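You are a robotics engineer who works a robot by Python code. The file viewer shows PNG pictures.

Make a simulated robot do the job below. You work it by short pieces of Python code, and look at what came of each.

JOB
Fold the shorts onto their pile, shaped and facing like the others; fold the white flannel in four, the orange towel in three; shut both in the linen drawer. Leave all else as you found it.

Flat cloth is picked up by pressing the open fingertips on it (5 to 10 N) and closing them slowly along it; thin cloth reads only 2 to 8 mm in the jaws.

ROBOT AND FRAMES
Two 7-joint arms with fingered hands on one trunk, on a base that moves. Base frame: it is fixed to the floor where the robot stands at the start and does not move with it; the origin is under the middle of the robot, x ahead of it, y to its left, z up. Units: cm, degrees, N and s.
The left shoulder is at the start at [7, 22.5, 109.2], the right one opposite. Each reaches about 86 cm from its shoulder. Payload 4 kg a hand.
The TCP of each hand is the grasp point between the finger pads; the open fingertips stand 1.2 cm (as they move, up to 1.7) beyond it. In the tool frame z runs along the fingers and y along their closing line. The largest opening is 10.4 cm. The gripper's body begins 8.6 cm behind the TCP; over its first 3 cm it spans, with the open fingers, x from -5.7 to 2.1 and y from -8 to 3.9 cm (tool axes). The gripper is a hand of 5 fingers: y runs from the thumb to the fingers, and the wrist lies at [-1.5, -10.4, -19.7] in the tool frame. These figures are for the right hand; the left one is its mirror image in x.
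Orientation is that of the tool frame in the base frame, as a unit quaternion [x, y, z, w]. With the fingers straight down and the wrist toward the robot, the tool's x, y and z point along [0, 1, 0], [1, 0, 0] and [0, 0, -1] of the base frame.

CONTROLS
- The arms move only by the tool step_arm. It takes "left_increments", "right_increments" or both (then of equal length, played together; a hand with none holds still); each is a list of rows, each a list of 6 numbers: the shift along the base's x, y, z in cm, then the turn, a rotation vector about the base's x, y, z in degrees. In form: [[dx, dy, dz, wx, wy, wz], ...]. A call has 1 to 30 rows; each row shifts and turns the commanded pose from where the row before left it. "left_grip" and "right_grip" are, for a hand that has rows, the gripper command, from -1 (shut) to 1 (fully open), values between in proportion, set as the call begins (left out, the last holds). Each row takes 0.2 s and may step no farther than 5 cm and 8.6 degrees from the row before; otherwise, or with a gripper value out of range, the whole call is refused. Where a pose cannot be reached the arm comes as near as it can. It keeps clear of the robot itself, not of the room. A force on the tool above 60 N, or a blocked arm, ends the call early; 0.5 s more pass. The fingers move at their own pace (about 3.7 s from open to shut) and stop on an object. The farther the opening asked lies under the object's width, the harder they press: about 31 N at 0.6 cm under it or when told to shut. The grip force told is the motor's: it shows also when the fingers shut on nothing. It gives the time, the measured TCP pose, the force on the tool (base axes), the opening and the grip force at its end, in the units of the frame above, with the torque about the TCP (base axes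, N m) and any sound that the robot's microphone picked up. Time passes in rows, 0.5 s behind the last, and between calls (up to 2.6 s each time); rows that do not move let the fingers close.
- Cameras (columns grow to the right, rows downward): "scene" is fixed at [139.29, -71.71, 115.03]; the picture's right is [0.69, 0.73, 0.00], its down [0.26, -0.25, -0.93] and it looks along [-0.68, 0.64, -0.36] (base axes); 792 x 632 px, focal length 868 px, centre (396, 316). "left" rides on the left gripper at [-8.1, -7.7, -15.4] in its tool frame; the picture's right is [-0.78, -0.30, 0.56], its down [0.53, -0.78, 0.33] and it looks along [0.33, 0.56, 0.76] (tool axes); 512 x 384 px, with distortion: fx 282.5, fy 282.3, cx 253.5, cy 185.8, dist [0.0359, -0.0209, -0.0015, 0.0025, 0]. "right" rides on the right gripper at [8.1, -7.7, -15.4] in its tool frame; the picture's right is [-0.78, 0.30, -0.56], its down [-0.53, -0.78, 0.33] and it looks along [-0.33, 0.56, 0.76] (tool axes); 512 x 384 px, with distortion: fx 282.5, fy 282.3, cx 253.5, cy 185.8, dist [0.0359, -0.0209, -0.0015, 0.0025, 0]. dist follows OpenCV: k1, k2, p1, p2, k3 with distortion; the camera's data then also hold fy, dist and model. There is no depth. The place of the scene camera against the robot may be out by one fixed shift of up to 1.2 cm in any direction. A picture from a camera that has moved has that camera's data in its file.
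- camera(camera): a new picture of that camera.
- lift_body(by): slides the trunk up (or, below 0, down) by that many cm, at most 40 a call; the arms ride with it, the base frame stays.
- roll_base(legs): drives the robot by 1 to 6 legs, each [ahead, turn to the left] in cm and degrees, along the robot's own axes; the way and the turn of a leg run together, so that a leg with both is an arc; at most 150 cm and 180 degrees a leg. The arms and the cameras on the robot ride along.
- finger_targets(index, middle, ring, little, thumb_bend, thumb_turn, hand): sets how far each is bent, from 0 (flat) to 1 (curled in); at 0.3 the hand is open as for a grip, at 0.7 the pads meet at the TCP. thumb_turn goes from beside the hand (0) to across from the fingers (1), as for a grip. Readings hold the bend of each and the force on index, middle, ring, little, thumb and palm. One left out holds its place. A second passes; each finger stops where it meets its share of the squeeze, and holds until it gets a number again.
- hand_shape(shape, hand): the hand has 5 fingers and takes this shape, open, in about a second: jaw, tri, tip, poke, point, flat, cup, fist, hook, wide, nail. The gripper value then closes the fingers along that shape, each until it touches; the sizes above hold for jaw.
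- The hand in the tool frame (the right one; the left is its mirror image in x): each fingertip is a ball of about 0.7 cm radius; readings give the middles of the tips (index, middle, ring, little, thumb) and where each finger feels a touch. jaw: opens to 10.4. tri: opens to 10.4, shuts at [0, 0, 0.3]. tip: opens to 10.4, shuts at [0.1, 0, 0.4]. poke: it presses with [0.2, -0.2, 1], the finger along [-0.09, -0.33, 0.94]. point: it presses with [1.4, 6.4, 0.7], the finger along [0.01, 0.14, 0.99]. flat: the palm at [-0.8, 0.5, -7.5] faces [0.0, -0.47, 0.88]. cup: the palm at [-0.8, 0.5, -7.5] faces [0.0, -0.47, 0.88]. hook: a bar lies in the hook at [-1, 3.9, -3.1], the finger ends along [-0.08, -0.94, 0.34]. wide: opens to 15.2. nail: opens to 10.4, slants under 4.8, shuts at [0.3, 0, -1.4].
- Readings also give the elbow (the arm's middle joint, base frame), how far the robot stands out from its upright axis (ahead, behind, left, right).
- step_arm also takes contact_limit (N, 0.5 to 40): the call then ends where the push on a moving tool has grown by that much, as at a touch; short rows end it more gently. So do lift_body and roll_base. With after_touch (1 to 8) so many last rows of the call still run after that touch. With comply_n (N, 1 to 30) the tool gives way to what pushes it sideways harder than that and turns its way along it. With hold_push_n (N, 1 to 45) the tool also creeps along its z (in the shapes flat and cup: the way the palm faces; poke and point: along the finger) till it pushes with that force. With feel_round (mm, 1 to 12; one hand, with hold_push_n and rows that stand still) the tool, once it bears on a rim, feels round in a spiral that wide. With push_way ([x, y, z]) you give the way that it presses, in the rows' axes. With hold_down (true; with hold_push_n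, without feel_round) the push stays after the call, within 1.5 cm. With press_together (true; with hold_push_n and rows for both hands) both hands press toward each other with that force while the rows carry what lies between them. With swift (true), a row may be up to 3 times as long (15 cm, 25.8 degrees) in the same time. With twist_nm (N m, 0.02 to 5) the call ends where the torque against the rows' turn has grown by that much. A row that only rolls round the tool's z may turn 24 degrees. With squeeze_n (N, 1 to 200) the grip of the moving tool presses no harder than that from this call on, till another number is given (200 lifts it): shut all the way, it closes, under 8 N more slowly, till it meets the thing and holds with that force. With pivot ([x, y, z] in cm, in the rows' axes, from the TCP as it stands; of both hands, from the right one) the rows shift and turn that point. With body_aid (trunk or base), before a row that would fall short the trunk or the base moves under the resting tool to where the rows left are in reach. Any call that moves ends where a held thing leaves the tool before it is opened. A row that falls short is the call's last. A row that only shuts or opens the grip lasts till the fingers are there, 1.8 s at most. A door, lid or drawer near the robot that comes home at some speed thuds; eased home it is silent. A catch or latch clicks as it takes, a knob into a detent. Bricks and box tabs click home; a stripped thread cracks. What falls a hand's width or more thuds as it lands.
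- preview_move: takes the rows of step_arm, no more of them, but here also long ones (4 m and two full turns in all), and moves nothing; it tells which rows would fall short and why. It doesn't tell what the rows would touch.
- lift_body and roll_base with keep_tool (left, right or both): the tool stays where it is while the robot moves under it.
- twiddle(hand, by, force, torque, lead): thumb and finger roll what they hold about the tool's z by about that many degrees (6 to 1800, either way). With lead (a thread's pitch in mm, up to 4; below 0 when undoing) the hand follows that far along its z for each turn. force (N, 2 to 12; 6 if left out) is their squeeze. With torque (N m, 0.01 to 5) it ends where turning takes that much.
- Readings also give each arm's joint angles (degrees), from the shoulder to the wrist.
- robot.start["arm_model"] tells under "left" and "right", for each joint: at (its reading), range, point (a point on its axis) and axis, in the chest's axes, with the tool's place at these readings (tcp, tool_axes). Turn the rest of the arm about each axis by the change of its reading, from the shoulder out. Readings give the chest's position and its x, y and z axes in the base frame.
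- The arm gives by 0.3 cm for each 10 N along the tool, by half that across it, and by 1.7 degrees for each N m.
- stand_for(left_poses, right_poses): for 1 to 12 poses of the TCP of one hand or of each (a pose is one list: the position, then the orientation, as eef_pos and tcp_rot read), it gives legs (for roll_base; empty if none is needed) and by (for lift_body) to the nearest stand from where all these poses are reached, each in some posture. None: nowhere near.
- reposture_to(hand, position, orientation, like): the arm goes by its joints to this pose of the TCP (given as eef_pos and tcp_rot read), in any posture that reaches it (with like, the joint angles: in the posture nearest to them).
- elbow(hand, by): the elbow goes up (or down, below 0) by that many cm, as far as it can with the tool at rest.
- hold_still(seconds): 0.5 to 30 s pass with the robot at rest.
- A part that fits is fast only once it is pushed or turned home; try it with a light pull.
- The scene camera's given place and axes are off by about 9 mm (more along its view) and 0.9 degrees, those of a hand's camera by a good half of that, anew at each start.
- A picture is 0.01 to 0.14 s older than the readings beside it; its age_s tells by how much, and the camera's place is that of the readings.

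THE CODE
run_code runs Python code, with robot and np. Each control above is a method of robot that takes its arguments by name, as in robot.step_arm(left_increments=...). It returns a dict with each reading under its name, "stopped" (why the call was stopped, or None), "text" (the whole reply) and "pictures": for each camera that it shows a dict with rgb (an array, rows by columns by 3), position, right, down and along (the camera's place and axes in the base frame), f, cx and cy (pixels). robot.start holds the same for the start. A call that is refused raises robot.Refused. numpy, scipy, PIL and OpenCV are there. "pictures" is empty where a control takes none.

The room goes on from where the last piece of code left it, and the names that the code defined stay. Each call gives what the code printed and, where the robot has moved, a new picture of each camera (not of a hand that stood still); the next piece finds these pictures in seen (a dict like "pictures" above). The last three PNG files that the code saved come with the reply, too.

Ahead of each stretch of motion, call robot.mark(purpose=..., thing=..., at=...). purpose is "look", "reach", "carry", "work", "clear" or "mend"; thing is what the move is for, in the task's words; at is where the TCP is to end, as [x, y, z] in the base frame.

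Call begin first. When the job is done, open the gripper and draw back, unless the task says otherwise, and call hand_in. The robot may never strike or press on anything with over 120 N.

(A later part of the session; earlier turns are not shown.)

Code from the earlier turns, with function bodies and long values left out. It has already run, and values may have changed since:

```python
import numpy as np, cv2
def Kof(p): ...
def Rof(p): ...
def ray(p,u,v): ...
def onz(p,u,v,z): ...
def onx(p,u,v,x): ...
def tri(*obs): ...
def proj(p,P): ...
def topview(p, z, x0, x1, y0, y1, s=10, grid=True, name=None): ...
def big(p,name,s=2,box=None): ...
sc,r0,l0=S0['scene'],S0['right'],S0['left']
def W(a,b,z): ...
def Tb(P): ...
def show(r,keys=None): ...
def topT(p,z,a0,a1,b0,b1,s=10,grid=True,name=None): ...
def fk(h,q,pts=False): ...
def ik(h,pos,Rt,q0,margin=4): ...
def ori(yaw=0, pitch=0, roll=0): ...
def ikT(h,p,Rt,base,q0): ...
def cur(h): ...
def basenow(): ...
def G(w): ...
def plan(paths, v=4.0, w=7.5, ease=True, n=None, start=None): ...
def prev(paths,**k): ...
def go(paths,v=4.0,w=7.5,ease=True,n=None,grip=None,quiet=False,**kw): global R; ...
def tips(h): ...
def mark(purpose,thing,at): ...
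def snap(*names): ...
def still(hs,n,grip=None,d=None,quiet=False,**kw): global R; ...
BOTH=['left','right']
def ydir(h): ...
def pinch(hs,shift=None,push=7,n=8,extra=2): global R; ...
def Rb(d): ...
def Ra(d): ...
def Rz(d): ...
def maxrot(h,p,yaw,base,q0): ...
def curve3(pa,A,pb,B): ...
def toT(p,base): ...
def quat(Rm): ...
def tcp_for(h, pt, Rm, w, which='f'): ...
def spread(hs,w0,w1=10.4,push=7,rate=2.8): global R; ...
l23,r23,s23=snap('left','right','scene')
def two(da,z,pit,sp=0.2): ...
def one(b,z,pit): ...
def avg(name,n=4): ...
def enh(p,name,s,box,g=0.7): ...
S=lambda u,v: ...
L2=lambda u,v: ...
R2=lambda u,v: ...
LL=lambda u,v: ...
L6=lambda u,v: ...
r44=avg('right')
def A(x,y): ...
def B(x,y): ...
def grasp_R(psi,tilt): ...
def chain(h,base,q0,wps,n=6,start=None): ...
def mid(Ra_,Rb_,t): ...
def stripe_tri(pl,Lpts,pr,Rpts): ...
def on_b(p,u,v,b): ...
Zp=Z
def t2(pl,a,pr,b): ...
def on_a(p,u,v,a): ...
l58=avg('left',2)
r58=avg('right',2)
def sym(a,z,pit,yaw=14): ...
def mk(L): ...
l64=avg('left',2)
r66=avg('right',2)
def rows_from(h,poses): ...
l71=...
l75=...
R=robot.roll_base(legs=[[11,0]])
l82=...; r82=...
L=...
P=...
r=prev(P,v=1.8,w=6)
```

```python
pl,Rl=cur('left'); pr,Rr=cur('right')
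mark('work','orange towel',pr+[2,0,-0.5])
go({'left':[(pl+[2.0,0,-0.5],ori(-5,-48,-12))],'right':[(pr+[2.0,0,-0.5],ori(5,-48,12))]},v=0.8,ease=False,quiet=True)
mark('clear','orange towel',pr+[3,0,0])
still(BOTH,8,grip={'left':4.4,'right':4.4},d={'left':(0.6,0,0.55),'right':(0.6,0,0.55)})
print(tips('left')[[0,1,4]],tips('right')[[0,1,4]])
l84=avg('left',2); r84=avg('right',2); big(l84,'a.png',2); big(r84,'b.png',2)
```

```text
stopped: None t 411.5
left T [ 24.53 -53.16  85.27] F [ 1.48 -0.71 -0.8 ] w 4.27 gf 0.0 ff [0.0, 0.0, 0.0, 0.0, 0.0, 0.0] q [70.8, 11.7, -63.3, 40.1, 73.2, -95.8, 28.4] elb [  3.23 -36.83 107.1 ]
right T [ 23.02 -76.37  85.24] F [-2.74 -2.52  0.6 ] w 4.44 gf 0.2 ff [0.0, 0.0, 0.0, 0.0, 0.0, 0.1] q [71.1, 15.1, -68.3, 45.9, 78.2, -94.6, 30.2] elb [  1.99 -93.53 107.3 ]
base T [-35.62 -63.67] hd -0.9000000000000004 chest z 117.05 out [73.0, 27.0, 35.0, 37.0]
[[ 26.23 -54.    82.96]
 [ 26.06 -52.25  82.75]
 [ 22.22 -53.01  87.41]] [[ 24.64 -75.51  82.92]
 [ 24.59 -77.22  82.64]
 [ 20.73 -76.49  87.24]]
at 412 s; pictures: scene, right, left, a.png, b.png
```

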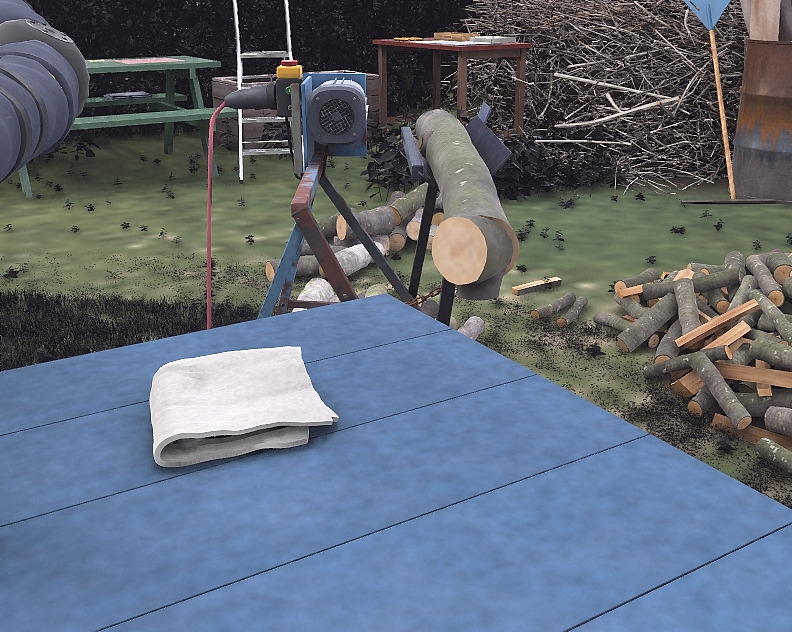

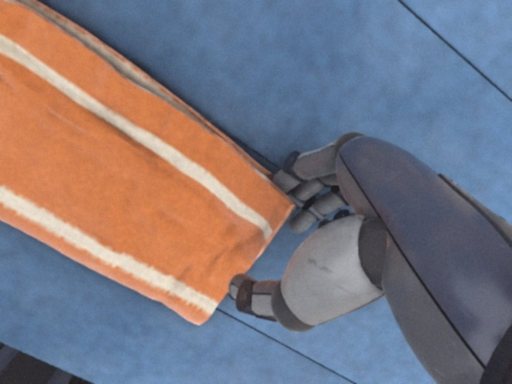

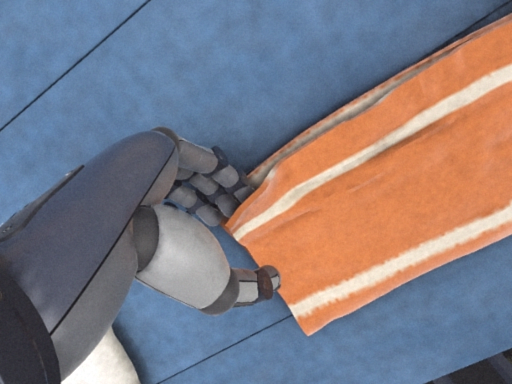

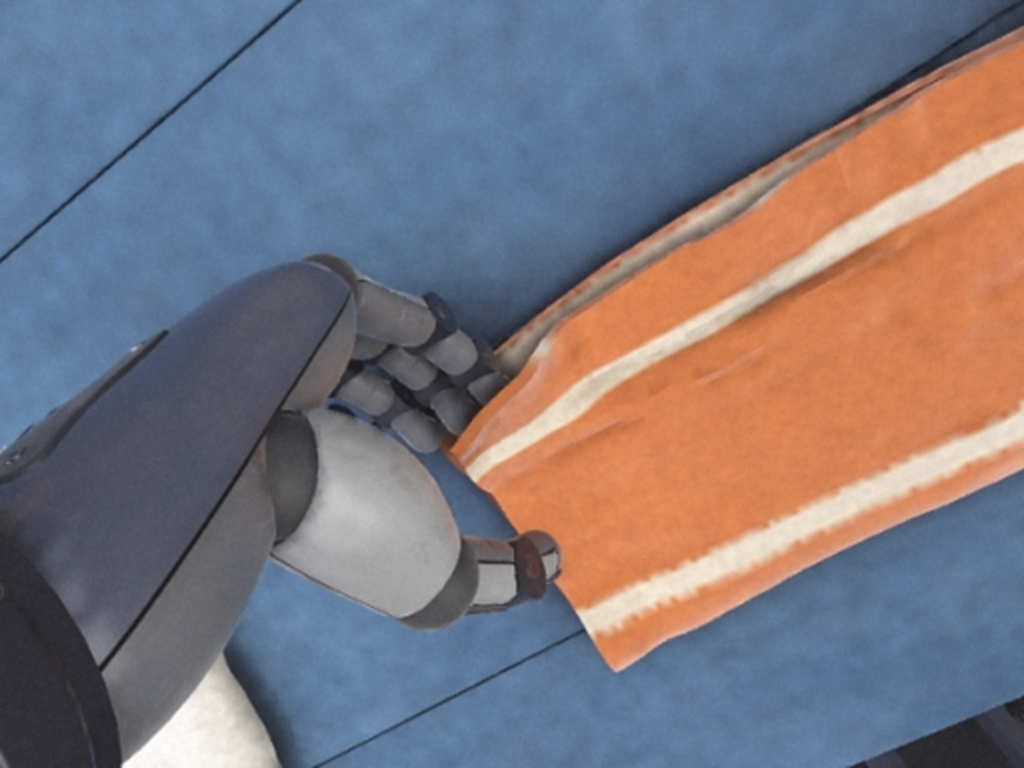

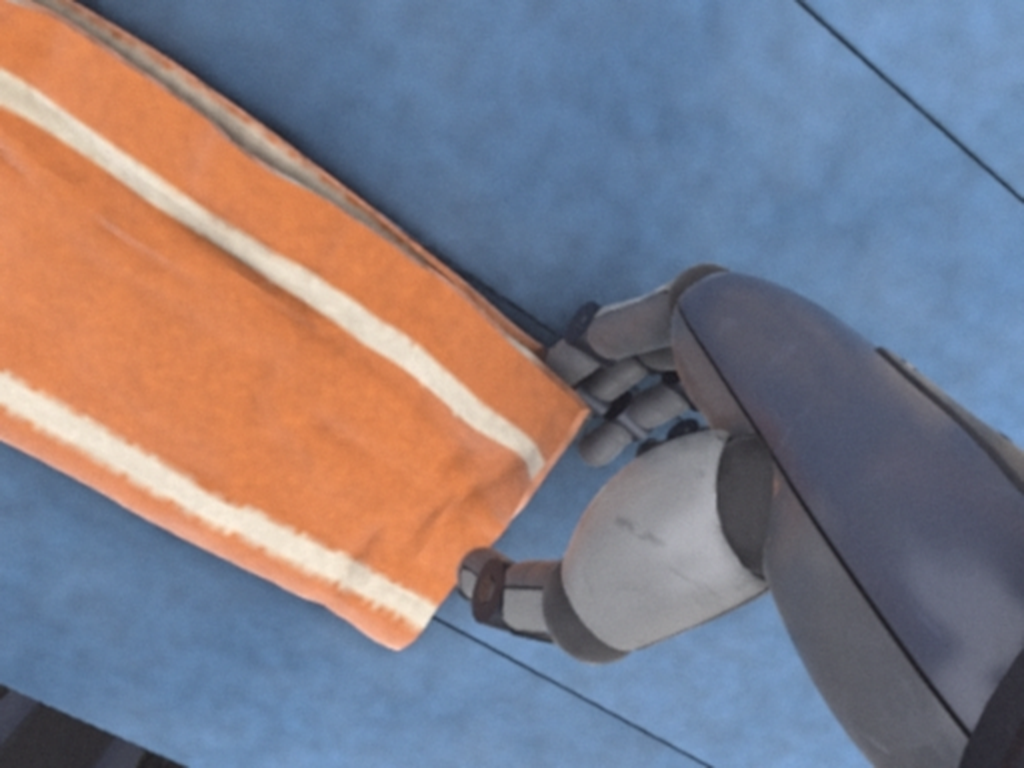

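```python
pl,Rl=cur('left'); pr,Rr=cur('right')
Rl2=ori(-5,-38,-12); Rr2=ori(5,-38,12)
fl=tips('left')[:2].mean(0); fr=tips('right')[:2].mean(0)
def tcp_f(h,f,Rm):
    loc=np.array(R[h+'_fingertips'])[:2].mean(0); return np.array(f)-Rm@loc
P={'left':[(tcp_f('left',fl+[3.0,1.2,0.1],Rl2),Rl2)],'right':[(tcp_f('right',fr+[3.6,-1.4,0.1],Rr2),Rr2)]}
r=prev(P,v=0.9,w=3)
if 'every row is in reach' in r['text']:
    mark('clear','orange towel',P['right'][0][0]); go(P,v=0.9,w=3)
    l85=avg('left',2); r85=avg('right',2); big(l85,'a.png',2); big(r85,'b.png',2)
```

```text
6 rows: every row is in reach
left fingertips at the last pose, as now bent (base frame): [[85.3, -63.3, 83.1], [85.6, -61.6, 82.8], [86.1, -60.0, 82.7], [87.4, -58.5, 83.3], [81.0, -61.3, 86.7]]
right fingertips at the last pose, as now bent (base frame): [[79.4, -86.8, 83.1], [79.0, -88.4, 82.8], [78.9, -90.0, 82.7], [79.3, -91.9, 83.4], [74.7, -86.8, 86.7]]
stopped: None t 413.1
left T [ 27.09 -51.87  85.05] F [-0.02  0.1   0.1 ] w 4.27 gf 0.1 ff [0.1, 0.1, 0.1, 0.1, 0.0, 0.0] q [69.3, 16.4, -62.3, 47.7, 70.1, -88.5, 29.3] elb [  2.57 -34.21 106.6 ]
right T [ 26.19 -77.84  85.09] F [-1.41 -2.04  0.8 ] w 4.44 gf 0.1 ff [0.1, 0.1, 0.1, 0.0, 0.1, 0.0] q [71.0, 17.7, -67.4, 48.5, 74.8, -87.3, 28.2] elb [  1.69 -95.02 107.4 ]
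base T [-35.62 -63.67] hd -0.9000000000000004 chest z 117.05 out [71.0, 27.0, 38.0, 38.0]
at 413 s; pictures: scene, right, left, a.png, b.png
```

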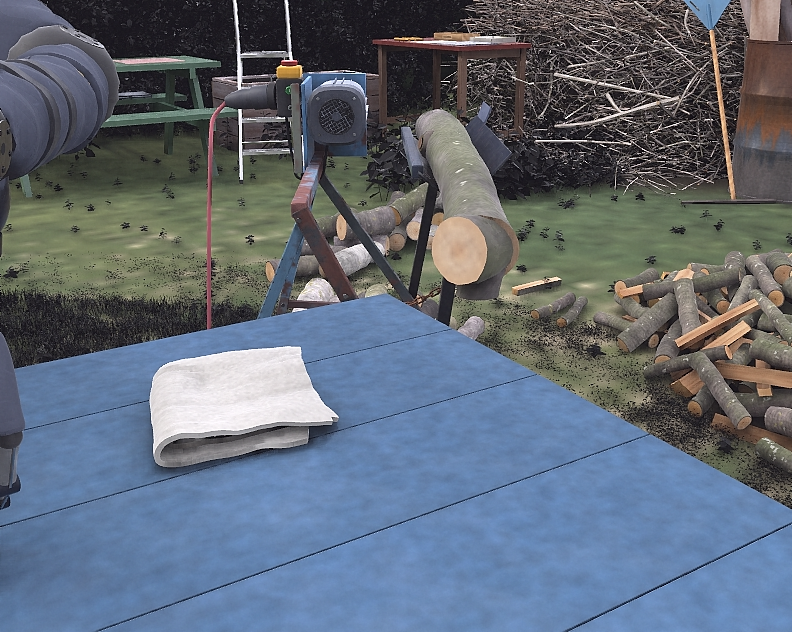

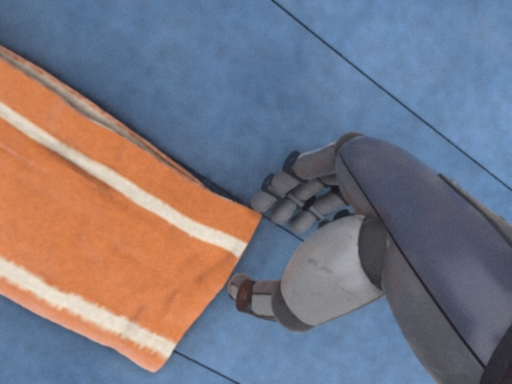

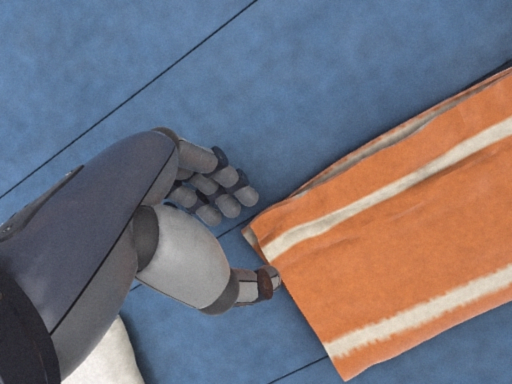

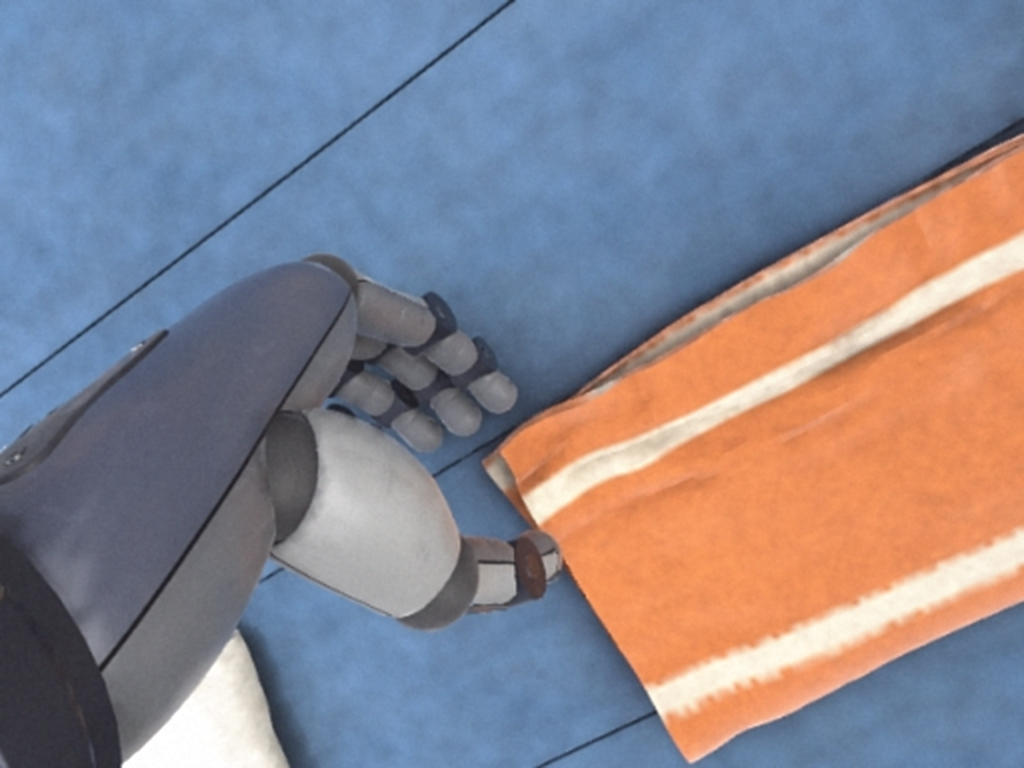

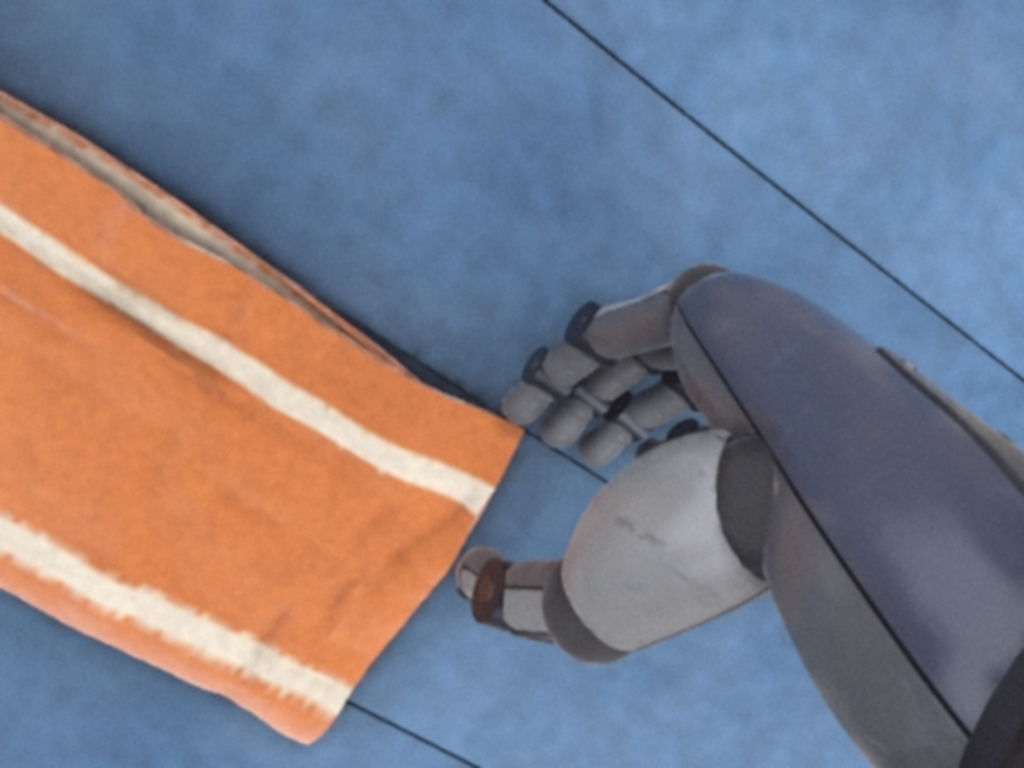

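```python
enh(r44,'a.png',10,(120,85,190,150)); enh(r0,'b.png',5,(40,40,260,240)); enh(l75,'c.png',5,(130,250,380,384),g=0.5)
print(Tb(r0['position']),Tb(r44['position']),Tb(r23['position']))
```

```text
[-27.78 -36.28 115.25] [  3.95 -81.9  144.97] [ -0.72 -47.34 116.36]
at 413 s; pictures: a.png, b.png, c.png
```

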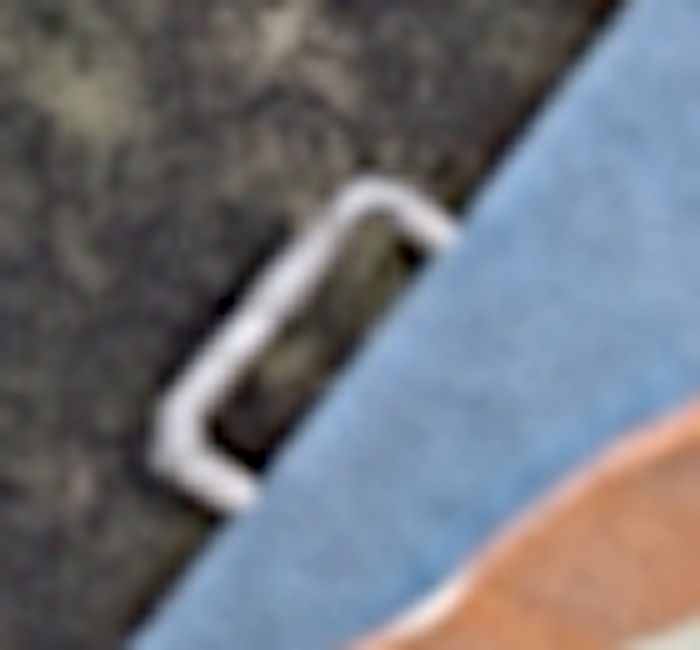

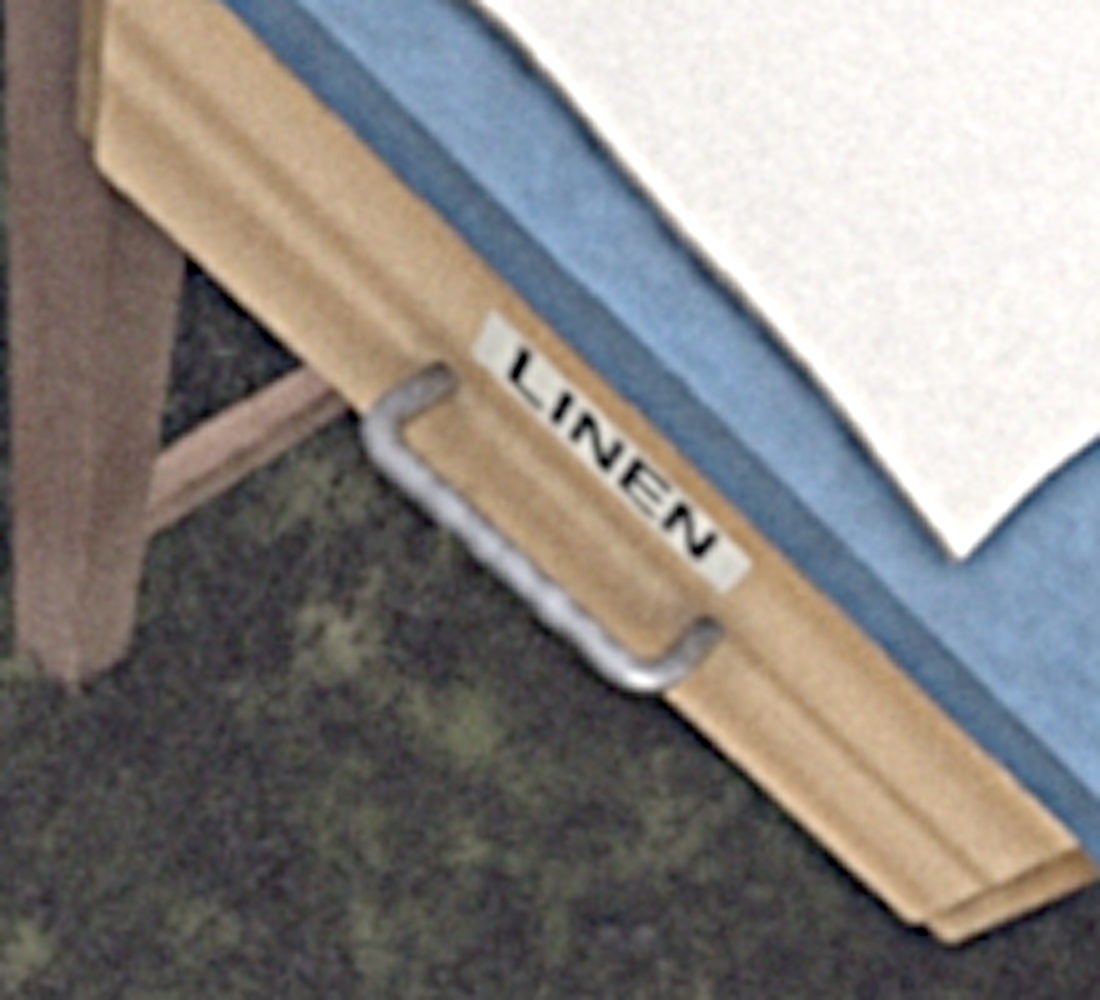

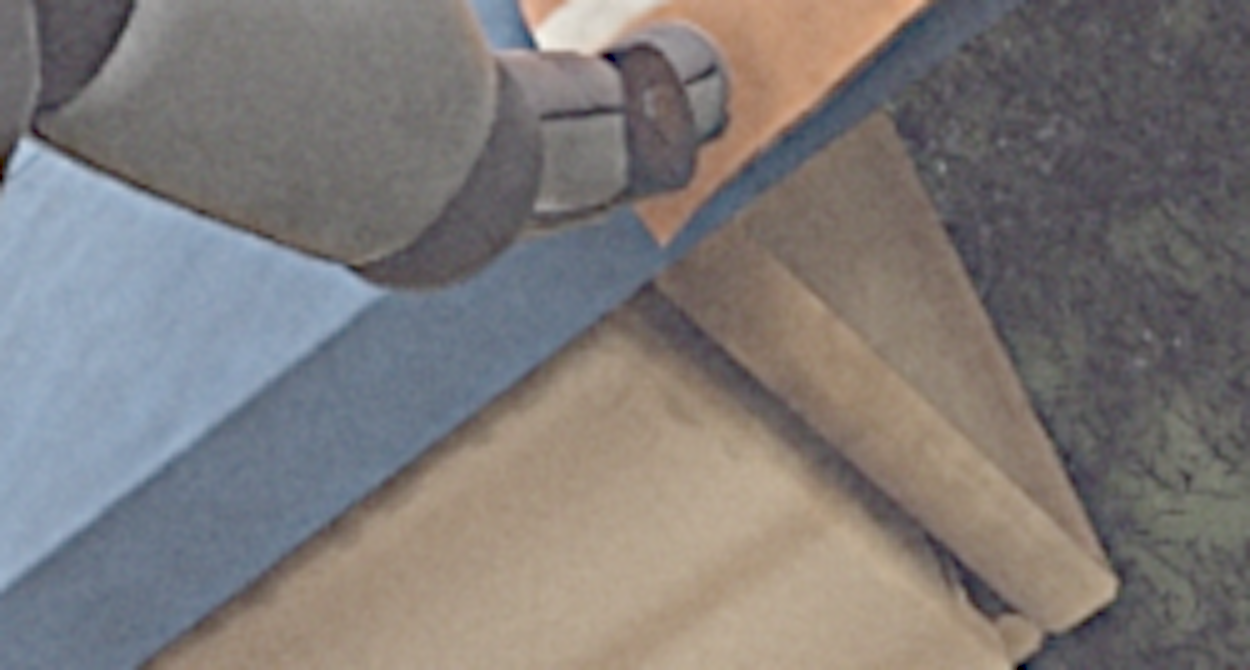

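```python
def A44(x,y): return (r44,120+x/10-.45,85+y/10-.45)
def B0(x,y): return (r0,40+x/5-.4,40+y/5-.4)
for n,a_,b_ in [('L corner',(372,192),(378,428)),('R corner',(172,448),(640,675))]:
    x,e=tri(A44(*a_),B0(*b_)); print(n,Tb(x),e)
big(r23,'a.png',2)
print('casing front R bottom',Tb(tri((l75,130+1115/5,250+590/5),(l58,676/2,706/2),(l64,699/2,724/2),(r0,40+950/5,40+943/5))[0]),tri((l75,130+1115/5,250+590/5),(l58,676/2,706/2),(l64,699/2,724/2),(r0,40+950/5,40+943/5))[1])
for a_ in (0.5,1.5,2.5):
    print(a_,'front L bottom',on_a(*B0(97,160),a_).round(1),'R bottom',on_a(*B0(915,922),a_).round(1),'posts',on_a(*B0(445,375),a_).round(1),on_a(*B0(712,628),a_).round(1))
# casing depth from the low right-hand views
print('casing back',[on_b(r58,235/2,290/2,b).round(1) for b in (-47,-48)],[on_b(r58,0,322/2,b).round(1) for b in (-47,-48)])
```

```text
L corner [ -3.31 -23.49  71.19] [0.17, 0.17]
R corner [ -3.33 -34.76  70.7 ] [0.13, 0.13]
casing front R bottom [  0.62 -51.38  64.6 ] [0.3, 0.08, 0.04, 0.22]
0.5 front L bottom [ 0.5 -9.2 64.7] R bottom [  0.5 -49.7  63.7] posts [  0.5 -23.1  70. ] [  0.5 -35.4  69.8]
1.5 front L bottom [ 1.5 -8.3 62.9] R bottom [  1.5 -50.2  61.9] posts [  1.5 -22.6  68.4] [  1.5 -35.4  68.2]
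2.5 front L bottom [ 2.5 -7.3 61.1] R bottom [  2.5 -50.7  60. ] posts [  2.5 -22.2  66.8] [  2.5 -35.3  66.6]
casing back [array([ 49. , -47. ,  59.1]), array([ 46.2, -48. ,  60.1])] [array([ 17.2, -47. ,  59. ]), array([ 15.7, -48. ,  60. ])]
at 413 s; pictures: a.png
```

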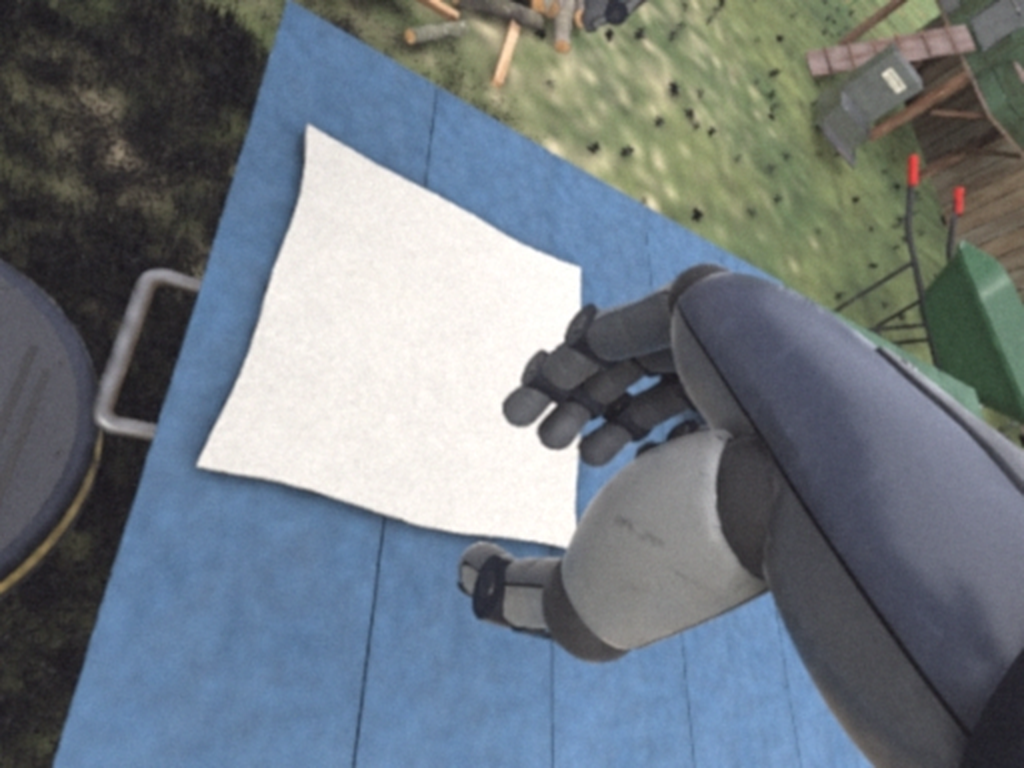

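```python
for n,a_,b_,c_ in [('L corner',(372,192),(378,428),(151,278)),('R corner',(172,448),(640,675),(104,420))]:
    x,e=tri(A44(*a_),B0(*b_),(r23,c_[0]/2-.25,c_[1]/2-.25)); print(n,Tb(x),e)
    x,e=tri(B0(*b_),(r23,c_[0]/2-.25,c_[1]/2-.25)); print('   ',Tb(x),e)
print('casing bottom line',[on_b(r58,u/2,v/2,-51.4).round(1) for u,v in [(235,290),(0,322)]],[on_b(r66,u/2,v/2,-51.4).round(1) for u,v in [(122,303),(0,322)]],[on_b(l71,u/2,v/2,-51.4).round(1) for u,v in [(642,585),(693,765)]])
print('towel');topT(l85,82,8,32,-80,-46,s=20,name='a.png'); topT(r85,82,8,32,-82,-50,s=20,name='b.png')
s86=avg('scene',3); topT(s86,82,8,36,-42,-12,s=20,name='c.png')
print(Tb(s86['position']))
```

```text
L corner [ -3.33 -23.57  71.19] [0.24, 0.11, 0.15]
    [ -3.35 -23.6   71.  ] [0.03, 0.03]
R corner [ -3.32 -34.81  70.7 ] [0.16, 0.1, 0.09]
    [ -3.33 -34.84  70.51] [0.0, 0.0]
casing bottom line [array([ 36.8, -51.4,  63.5]), array([ 10.6, -51.4,  63.5])] [array([ 23. , -51.4,  63.5]), array([ 13.7, -51.4,  63.2])] [array([ 30.6, -51.4,  63.6]), array([  6.5, -51.4,  65.7])]
towel
[ 83.67 -49.8  115.03]
at 413 s; pictures: a.png, b.png, c.png
```

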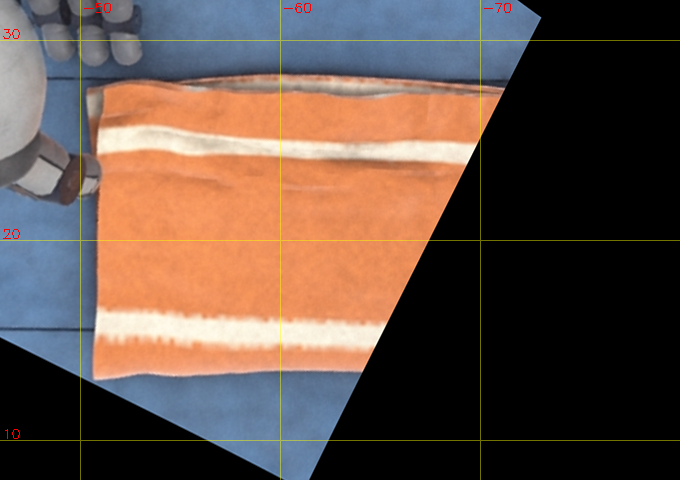

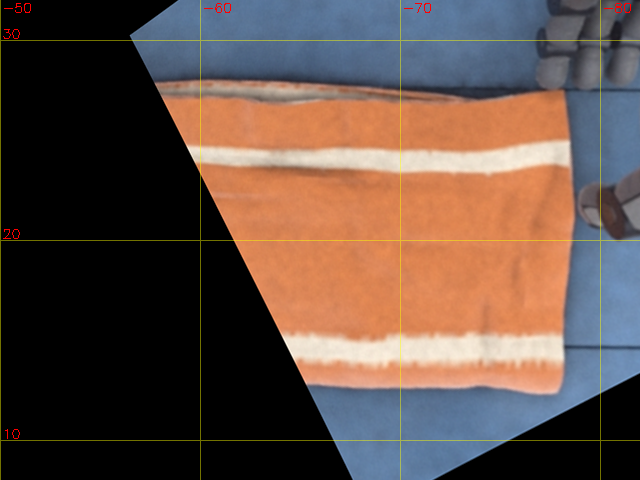

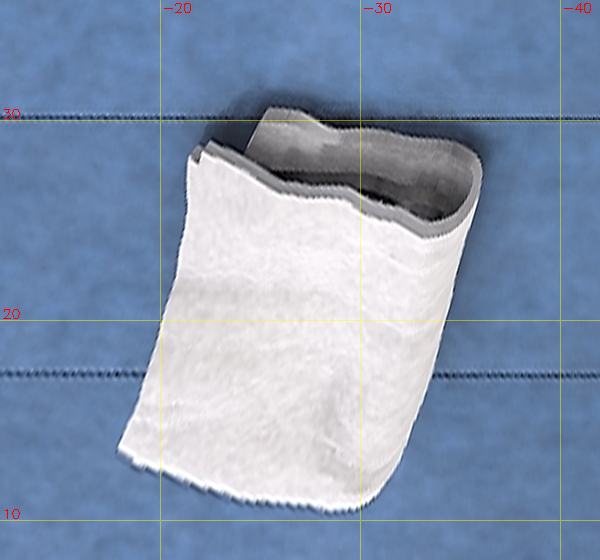

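```python
qL=R['left_joint angles']; qR=R['right_joint angles']
for base in [(-35.6,-63.7,-1,117),(-45,-63.5,-1,117),(-45,-63.5,25,117)]:
    print('PULL',base)
    s=(np.array([15,-48,92.]),ori(0,0))
    chain('left',base,[55,30,-65,85,35,-65,45],[((-4,-33,88),ori(0,35)),((-9,-29,74),ori(0,55)),((-3,-29,70.3),ori(0,55)),((-18,-29,70.3),ori(0,55)),((-34,-29,70.3),ori(0,55))],start=s)
print('PICK towel'); base=(-45,-63.5,-1,117)
ql=chain('left',base,[55,30,-65,85,35,-65,45],[((23.5,-54,82),ori(-14,0))],start=(np.array([15,-50,92.]),ori(-14,0)))
qr=chain('right',base,[55,30,-65,85,35,-65,45],[((23.5,-75,82),ori(14,0))],start=(np.array([15,-75,92.]),ori(14,0)))
for base in [(-45,-63.5,35,117),(-45,-63.5,50,117),(-52,-55,30,117),(-55,-45,15,117)]:
    print('PLACE',base)
    chain('left',base,ql,[((-26,-19,84),ori(-14,0)),((-17,-19,67),ori(-14,0))],start=(np.array([-10,-19,96.]),ori(-14,0)))
    chain('right',base,qr,[((-26,-40,84),ori(14,0)),((-17,-40,67),ori(14,0))],start=(np.array([-10,-40,96.]),ori(14,0)))
    chain('right',base,qr,[((21,-24,82),ori(80,0)),((-7,-28,90),ori(90,0)),((-7,-24,67),ori(90,0))],start=(np.array([0,-35,96.]),ori(50,0)))
```

```text
PULL (-35.6, -63.7, -1, 117)
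left [ -4. -33.  88.] [-62.  21.  22. 140.  18.  -7.  13.] err 5.9 jump 49 elb [-54. -29. 101.]
left [ -9. -29.  74.] [-47.  -9.  34. 104. -37.  49.  48.] err 0.7 jump 109 elb [-51. -45.  93.]
left [ -3.  -29.   70.3] [-36.  -6.  31.  95. -39.  46.  46.] err 0.0 jump 2 elb [-46. -43.  89.]
left [-18.  -29.   70.3] [-50. -11.  38.  91. -32.  65.  42.] err 0.0 jump 4 elb [-52. -46.  95.]
left [-34.  -29.   70.3] [-58. -10.  43.  73. -26.  90.  36.] err 0.0 jump 4 elb [-55. -45.  99.]
PULL (-45, -63.5, -1, 117)
left [ -4. -33.  88.] [  5.  89. -59. 140. -43. -60. 115.] err 0.4 jump 30 elb [-36.  -8. 115.]
left [ -9. -29.  74.] [ -7.  67. -70. 103. -90. -79. 144.] err 0.0 jump 11 elb [-38. -11. 102.]
left [ -3.  -29.   70.3] [  0.  59. -69.  91. -90. -71. 148.] err 0.0 jump 2 elb [-36. -14.  99.]
left [-18.  -29.   70.3] [-15.  62. -75.  95. -97. -90. 148.] err 0.0 jump 3 elb [-41. -13. 100.]
left [-34.  -29.   70.3] [ -29.   57.  -81.   86. -105. -109.  150.] err 0.0 jump 3 elb [-47. -14. 100.]
PULL (-45, -63.5, 25, 117)
left [ -4. -33.  88.] [ 29.  52. -62. 127. -13. -44.  68.] err 0.0 jump 19 elb [-49. -13.  99.]
left [ -9. -29.  74.] [   5.   48.  -59.   97. -108.  -40.  146.] err 0.0 jump 23 elb [-55. -18.  94.]
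left [ -3.  -29.   70.3] [  14.   38.  -62.   81. -112.  -39.  153.] err 0.0 jump 3 elb [-49. -20.  91.]
left [-18.  -29.   70.3] [  -2.   53.  -64.   94. -115.  -53.  152.] err 0.0 jump 3 elb [-59. -17.  96.]
left [-34.  -29.   70.3] [ -18.   63.  -69.   94. -121.  -75.  155.] err 0.0 jump 4 elb [-64. -16. 101.]
PICK towel
left [ 23.5 -54.   82. ] [ 60.  23. -65.  71.  40. -59.  34.] err 0.0 jump 13 elb [-10. -30. 102.]
right [ 23.5 -75.   82. ] [ 60.  23. -65.  70.  42. -58.  31.] err 0.0 jump 10 elb [-11. -98. 102.]
PLACE (-45, -63.5, 35, 117)
left [-26. -19.  84.] [ 38.  78. -60. 124.  73. -41.  -6.] err 0.0 jump 39 elb [-66. -11. 111.]
left [-17. -19.  67.] [ 34.  51. -68.  92.  64. -33. -14.] err 0.0 jump 7 elb [-55. -14.  99.]
right [-26. -40.  84.] [  80.  -14. -111.  115.   57. -111.  153.] err 0.0 jump 99 elb [ -7. -52. 111.]
right [-17. -40.  67.] [  70.   -6. -131.   97.   38.  -87.  148.] err 0.0 jump 4 elb [ -5. -56. 105.]
right [ 21. -24.  82.] [ 74.  -5. -56.   7.  79. -48. -46.] err 1.4 jump 36 elb [ -3. -56. 109.]
right [ -7. -28.  90.] [ 62.  17. -68.  97.  53. -70.  17.] err 0.0 jump 30 elb [  2. -68. 102.]
right [ -7. -24.  67.] [ 47.   5. -77.  62.  46. -40.   3.] err 0.0 jump 9 elb [ -6. -64.  95.]
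PLACE (-45, -63.5, 50, 117)
left [-26. -19.  84.] [ 45.  53. -59. 113.  72. -57. -13.] err 0.0 jump 41 elb [-67. -15. 103.]
left [-17. -19.  67.] [ 40.  30. -67.  79.  66. -43. -28.] err 0.0 jump 7 elb [-56. -19.  95.]
right [-26. -40.  84.] [  83.   -5. -114.  123.   64. -111.  168.] err 0.0 jump 113 elb [ -6. -45. 112.]
right [-17. -40.  67.] [  73.    3. -136.  106.   41.  -89.  162.] err 0.0 jump 5 elb [ -3. -49. 106.]
right [ 21. -24.  82.] [ 62.  29. -56.  48.  72. -53. -22.] err 0.0 jump 46 elb [  5. -61. 104.]
right [ -7. -28.  90.] [ 55.  36. -61. 112.  51. -72.  25.] err 0.0 jump 17 elb [  6. -66. 102.]
right [ -7. -24.  67.] [ 41.  24. -70.  79.  37. -43.  16.] err 0.0 jump 8 elb [ -1. -64.  94.]
PLACE (-52, -55, 30, 117)
left [-26. -19.  84.] [ 41.  68. -64. 131.  51. -51.  21.] err 0.0 jump 41 elb [-63.  -1. 107.]
left [-17. -19.  67.] [ 36.  44. -72.  95.  43. -36.  12.] err 0.0 jump 7 elb [-55.  -6.  97.]
right [-26. -40.  84.] [  80.    1. -114.  131.   47. -111.  149.] err 0.0 jump 82 elb [ -7. -54. 111.]
right [-17. -40.  67.] [  71.    9. -133.  107.   27.  -84.  143.] err 0.0 jump 5 elb [ -6. -59. 105.]
right [ 21. -24.  82.] [ 74.  -1. -53.   7.  82. -51. -56.] err 3.3 jump 31 elb [ -8. -53. 109.]
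right [ -7. -28.  90.] [ 60.  26. -63. 100.  62. -68.   4.] err 0.0 jump 32 elb [ -5. -69. 102.]
right [ -7. -24.  67.] [ 45.  13. -72.  67.  56. -42. -13.] err 0.0 jump 8 elb [-12. -64.  94.]
PLACE (-55, -45, 15, 117)
left [-26. -19.  84.] [ 16.  63. -45. 140.  33. -64.  38.] err 2.0 jump 55 elb [-56.   8. 102.]
left [-17. -19.  67.] [ 16.  44. -54. 107.  21. -47.  30.] err 0.0 jump 7 elb [-52.   2.  93.]
right [-26. -40.  84.] [  72.   14. -113.  140.   30. -111.  127.] err 0.2 jump 63 elb [-11. -63. 106.]
right [-17. -40.  67.] [  65.   19. -126.  110.   13.  -79.  123.] err 0.0 jump 6 elb [-13. -67. 103.]
right [ 21. -24.  82.] [ 75.  -8. -55.   7.  85. -52. -64.] err 6.3 jump 33 elb [-14. -51. 109.]
right [ -7. -28.  90.] [ 62.  22. -66.  96.  71. -67. -11.] err 2.6 jump 26 elb [-13. -68. 103.]
right [ -7. -24.  67.] [ 46.   9. -74.  63.  67. -44. -32.] err 0.0 jump 8 elb [-18. -62.  95.]
at 413 s; pictures: none, as the robot has not moved
```

```python
pl,Rl=cur('left'); pr,Rr=cur('right')
RLd=ori(-17,0); RRd=ori(17,0)
P={'left':[(pl+[0.5,0,2.5],mid(Rl,RLd,.25)),((30.8,-54.2,87),RLd)],'right':[(pr+[0.8,0,2.5],mid(Rr,RRd,.25)),((30.4,-74.6,87),RRd)]}
r=prev(P,v=2,w=6.5)
if 'every row is in reach' in r['text']:
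    mark('reach','orange towel',(20,-74.8,82)); go(P,v=2,w=6.5,grip={'left':3.0,'right':3.0},quiet=True)
    R=robot.roll_base(legs=[[-10.5,0]]); show(R)
    l87=avg('left',2); r87=avg('right',2); topT(l87,82,8,32,-80,-46,s=20,name='a.png'); topT(r87,82,8,32,-82,-50,s=20,name='b.png')
```

```text
9 rows: every row is in reach
left fingertips at the last pose, as now bent (base frame): [[88.9, -67.0, 86.6], [89.7, -65.5, 86.6], [90.5, -64.1, 86.9], [91.5, -62.8, 88.2], [83.9, -63.5, 86.7]]
right fingertips at the last pose, as now bent (base frame): [[84.9, -84.0, 86.6], [85.0, -85.7, 86.6], [85.3, -87.3, 86.9], [85.5, -88.9, 88.2], [79.0, -85.1, 86.7]]
stopped: None t 417.1
left T [ 20.73 -54.08  86.98] F [ 0.   0.  -0.5] w 2.82 gf 0.1 ff [0.1, 0.0, 0.1, 0.0, 0.2, 0.1] q [64.1, 28.4, -67.8, 82.0, 45.4, -64.2, 35.8] elb [-10.61 -27.51 104.7 ]
right T [ 20.28 -74.38  86.94] F [-0.63  0.58  1.7 ] w 3.08 gf 0.1 ff [0.0, 0.0, 0.0, 0.0, 0.1, 0.0] q [66.4, 29.0, -71.8, 81.8, 48.3, -61.2, 35.8] elb [ -11.57 -100.91  105.8 ]
base T [-45.48 -63.68] hd -1.0 chest z 117.11 out [72.0, 27.0, 44.0, 44.0]
at 417 s; pictures: scene, right, left, a.png, b.png
```

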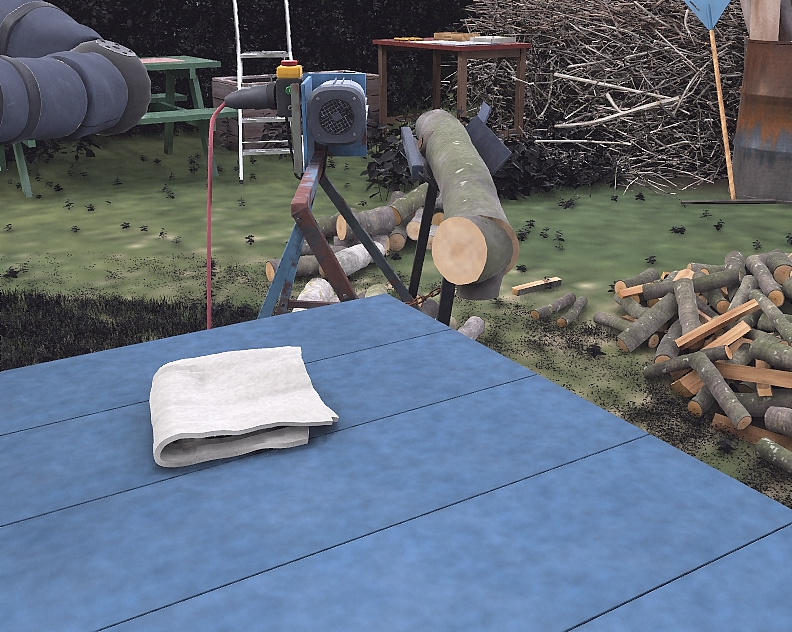

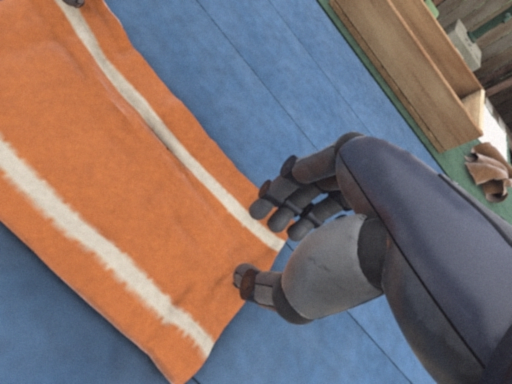

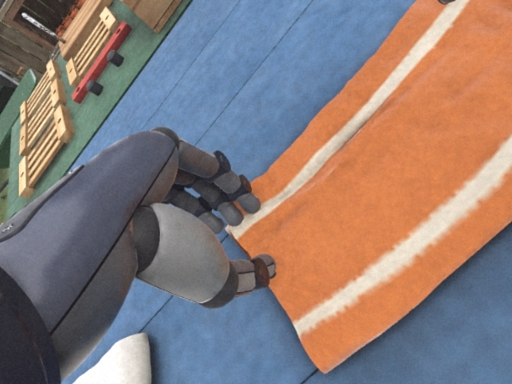

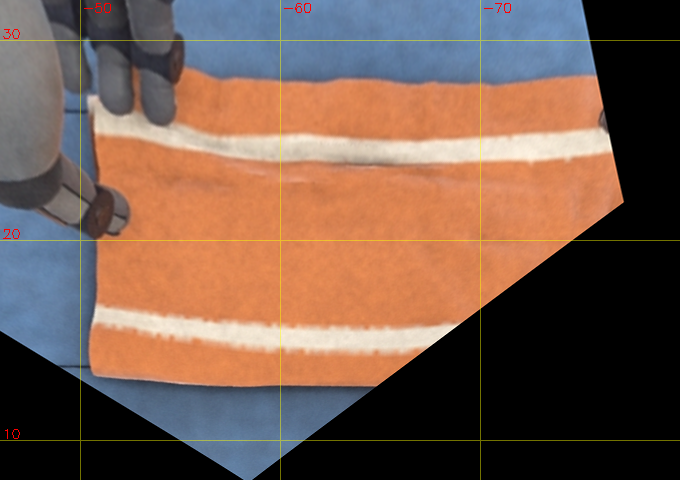

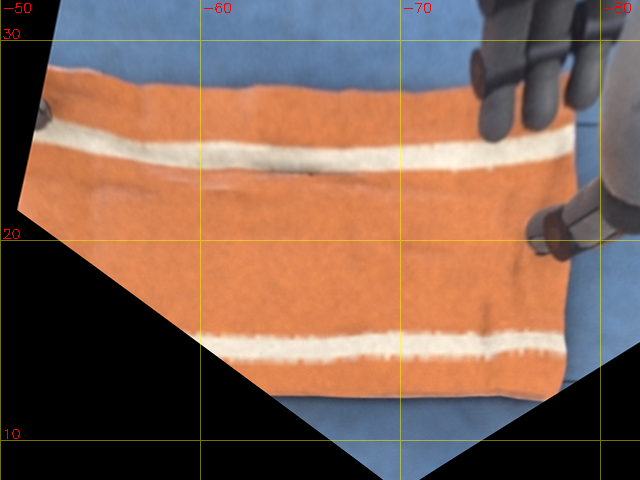

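```python
mark('carry','orange towel',(3.5,-74.6,82))
go({'left':[((20.7,-54.3,82.9),None)],'right':[((20.3,-74.6,82.9),None)]},v=1.5,ease=False,quiet=True)
still(BOTH,5,hold_push_n=4.5)
P={'left':[(cur('left')[0]+[-17.3,0,0],None)],'right':[(cur('right')[0]+[-16.8,0,0],None)]}
r=prev(P,v=1.5)
if 'every row is in reach' in r['text']:
    go(P,v=1.5,hold_push_n=4.0)
    l88=avg('left',2); r88=avg('right',2); big(l88,'a.png',2); big(r88,'b.png',2)
```

```text
stopped: None t 419.4
left T [ 20.65 -54.29  82.31] F [-1.51 -1.55  2.8 ] w 2.88 gf 0.0 ff [0.1, 0.0, 0.0, 0.0, 0.1, 0.1] q [60.0, 26.9, -68.7, 78.2, 42.0, -59.2, 35.9] elb [-11.27 -28.26 102.6 ]
right T [ 20.22 -74.56  82.27] F [ 0.26 -0.25  1.9 ] w 3.08 gf 0.0 ff [0.0, 0.0, 0.0, 0.0, 0.1, 0.0] q [62.2, 27.8, -72.6, 78.1, 45.1, -56.1, 35.4] elb [ -12.23 -100.23  103.6 ]
base T [-45.48 -63.68] hd -1.0 chest z 117.12 out [72.0, 27.0, 44.0, 44.0]
14 rows: every row is in reach
left fingertips at the last pose, as now bent (base frame): [[61.4, -61.0, 81.8], [62.2, -59.5, 81.8], [63.0, -58.1, 82.1], [64.0, -56.8, 83.4], [57.8, -58.3, 81.9]]
right fingertips at the last pose, as now bent (base frame): [[57.8, -78.4, 81.8], [58.0, -80.1, 81.7], [58.1, -81.7, 82.0], [58.6, -83.2, 83.3], [53.4, -79.4, 81.8]]
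stopped: None t 422.7
left T [  3.38 -54.26  82.12] F [2.84 0.09 4.5 ] w 3.08 gf 0.1 ff [0.1, 0.0, 0.1, 0.1, 0.0, 0.1] q [46.5, 40.9, -69.0, 118.1, 27.0, -74.0, 56.2] elb [-18.28 -21.26  99.6 ]
right T [  3.51 -74.56  82.14] F [ 1.33 -0.02  4.5 ] w 2.99 gf 0.0 ff [0.0, 0.0, 0.0, 0.0, 0.0, 0.0] q [49.8, 42.8, -72.3, 117.3, 29.5, -69.7, 55.8] elb [ -19.28 -107.46  101.1 ]
base T [-45.48 -63.68] hd -1.0 chest z 117.11 out [56.0, 27.0, 50.0, 51.0]
at 423 s; pictures: scene, right, left, a.png, b.png
```

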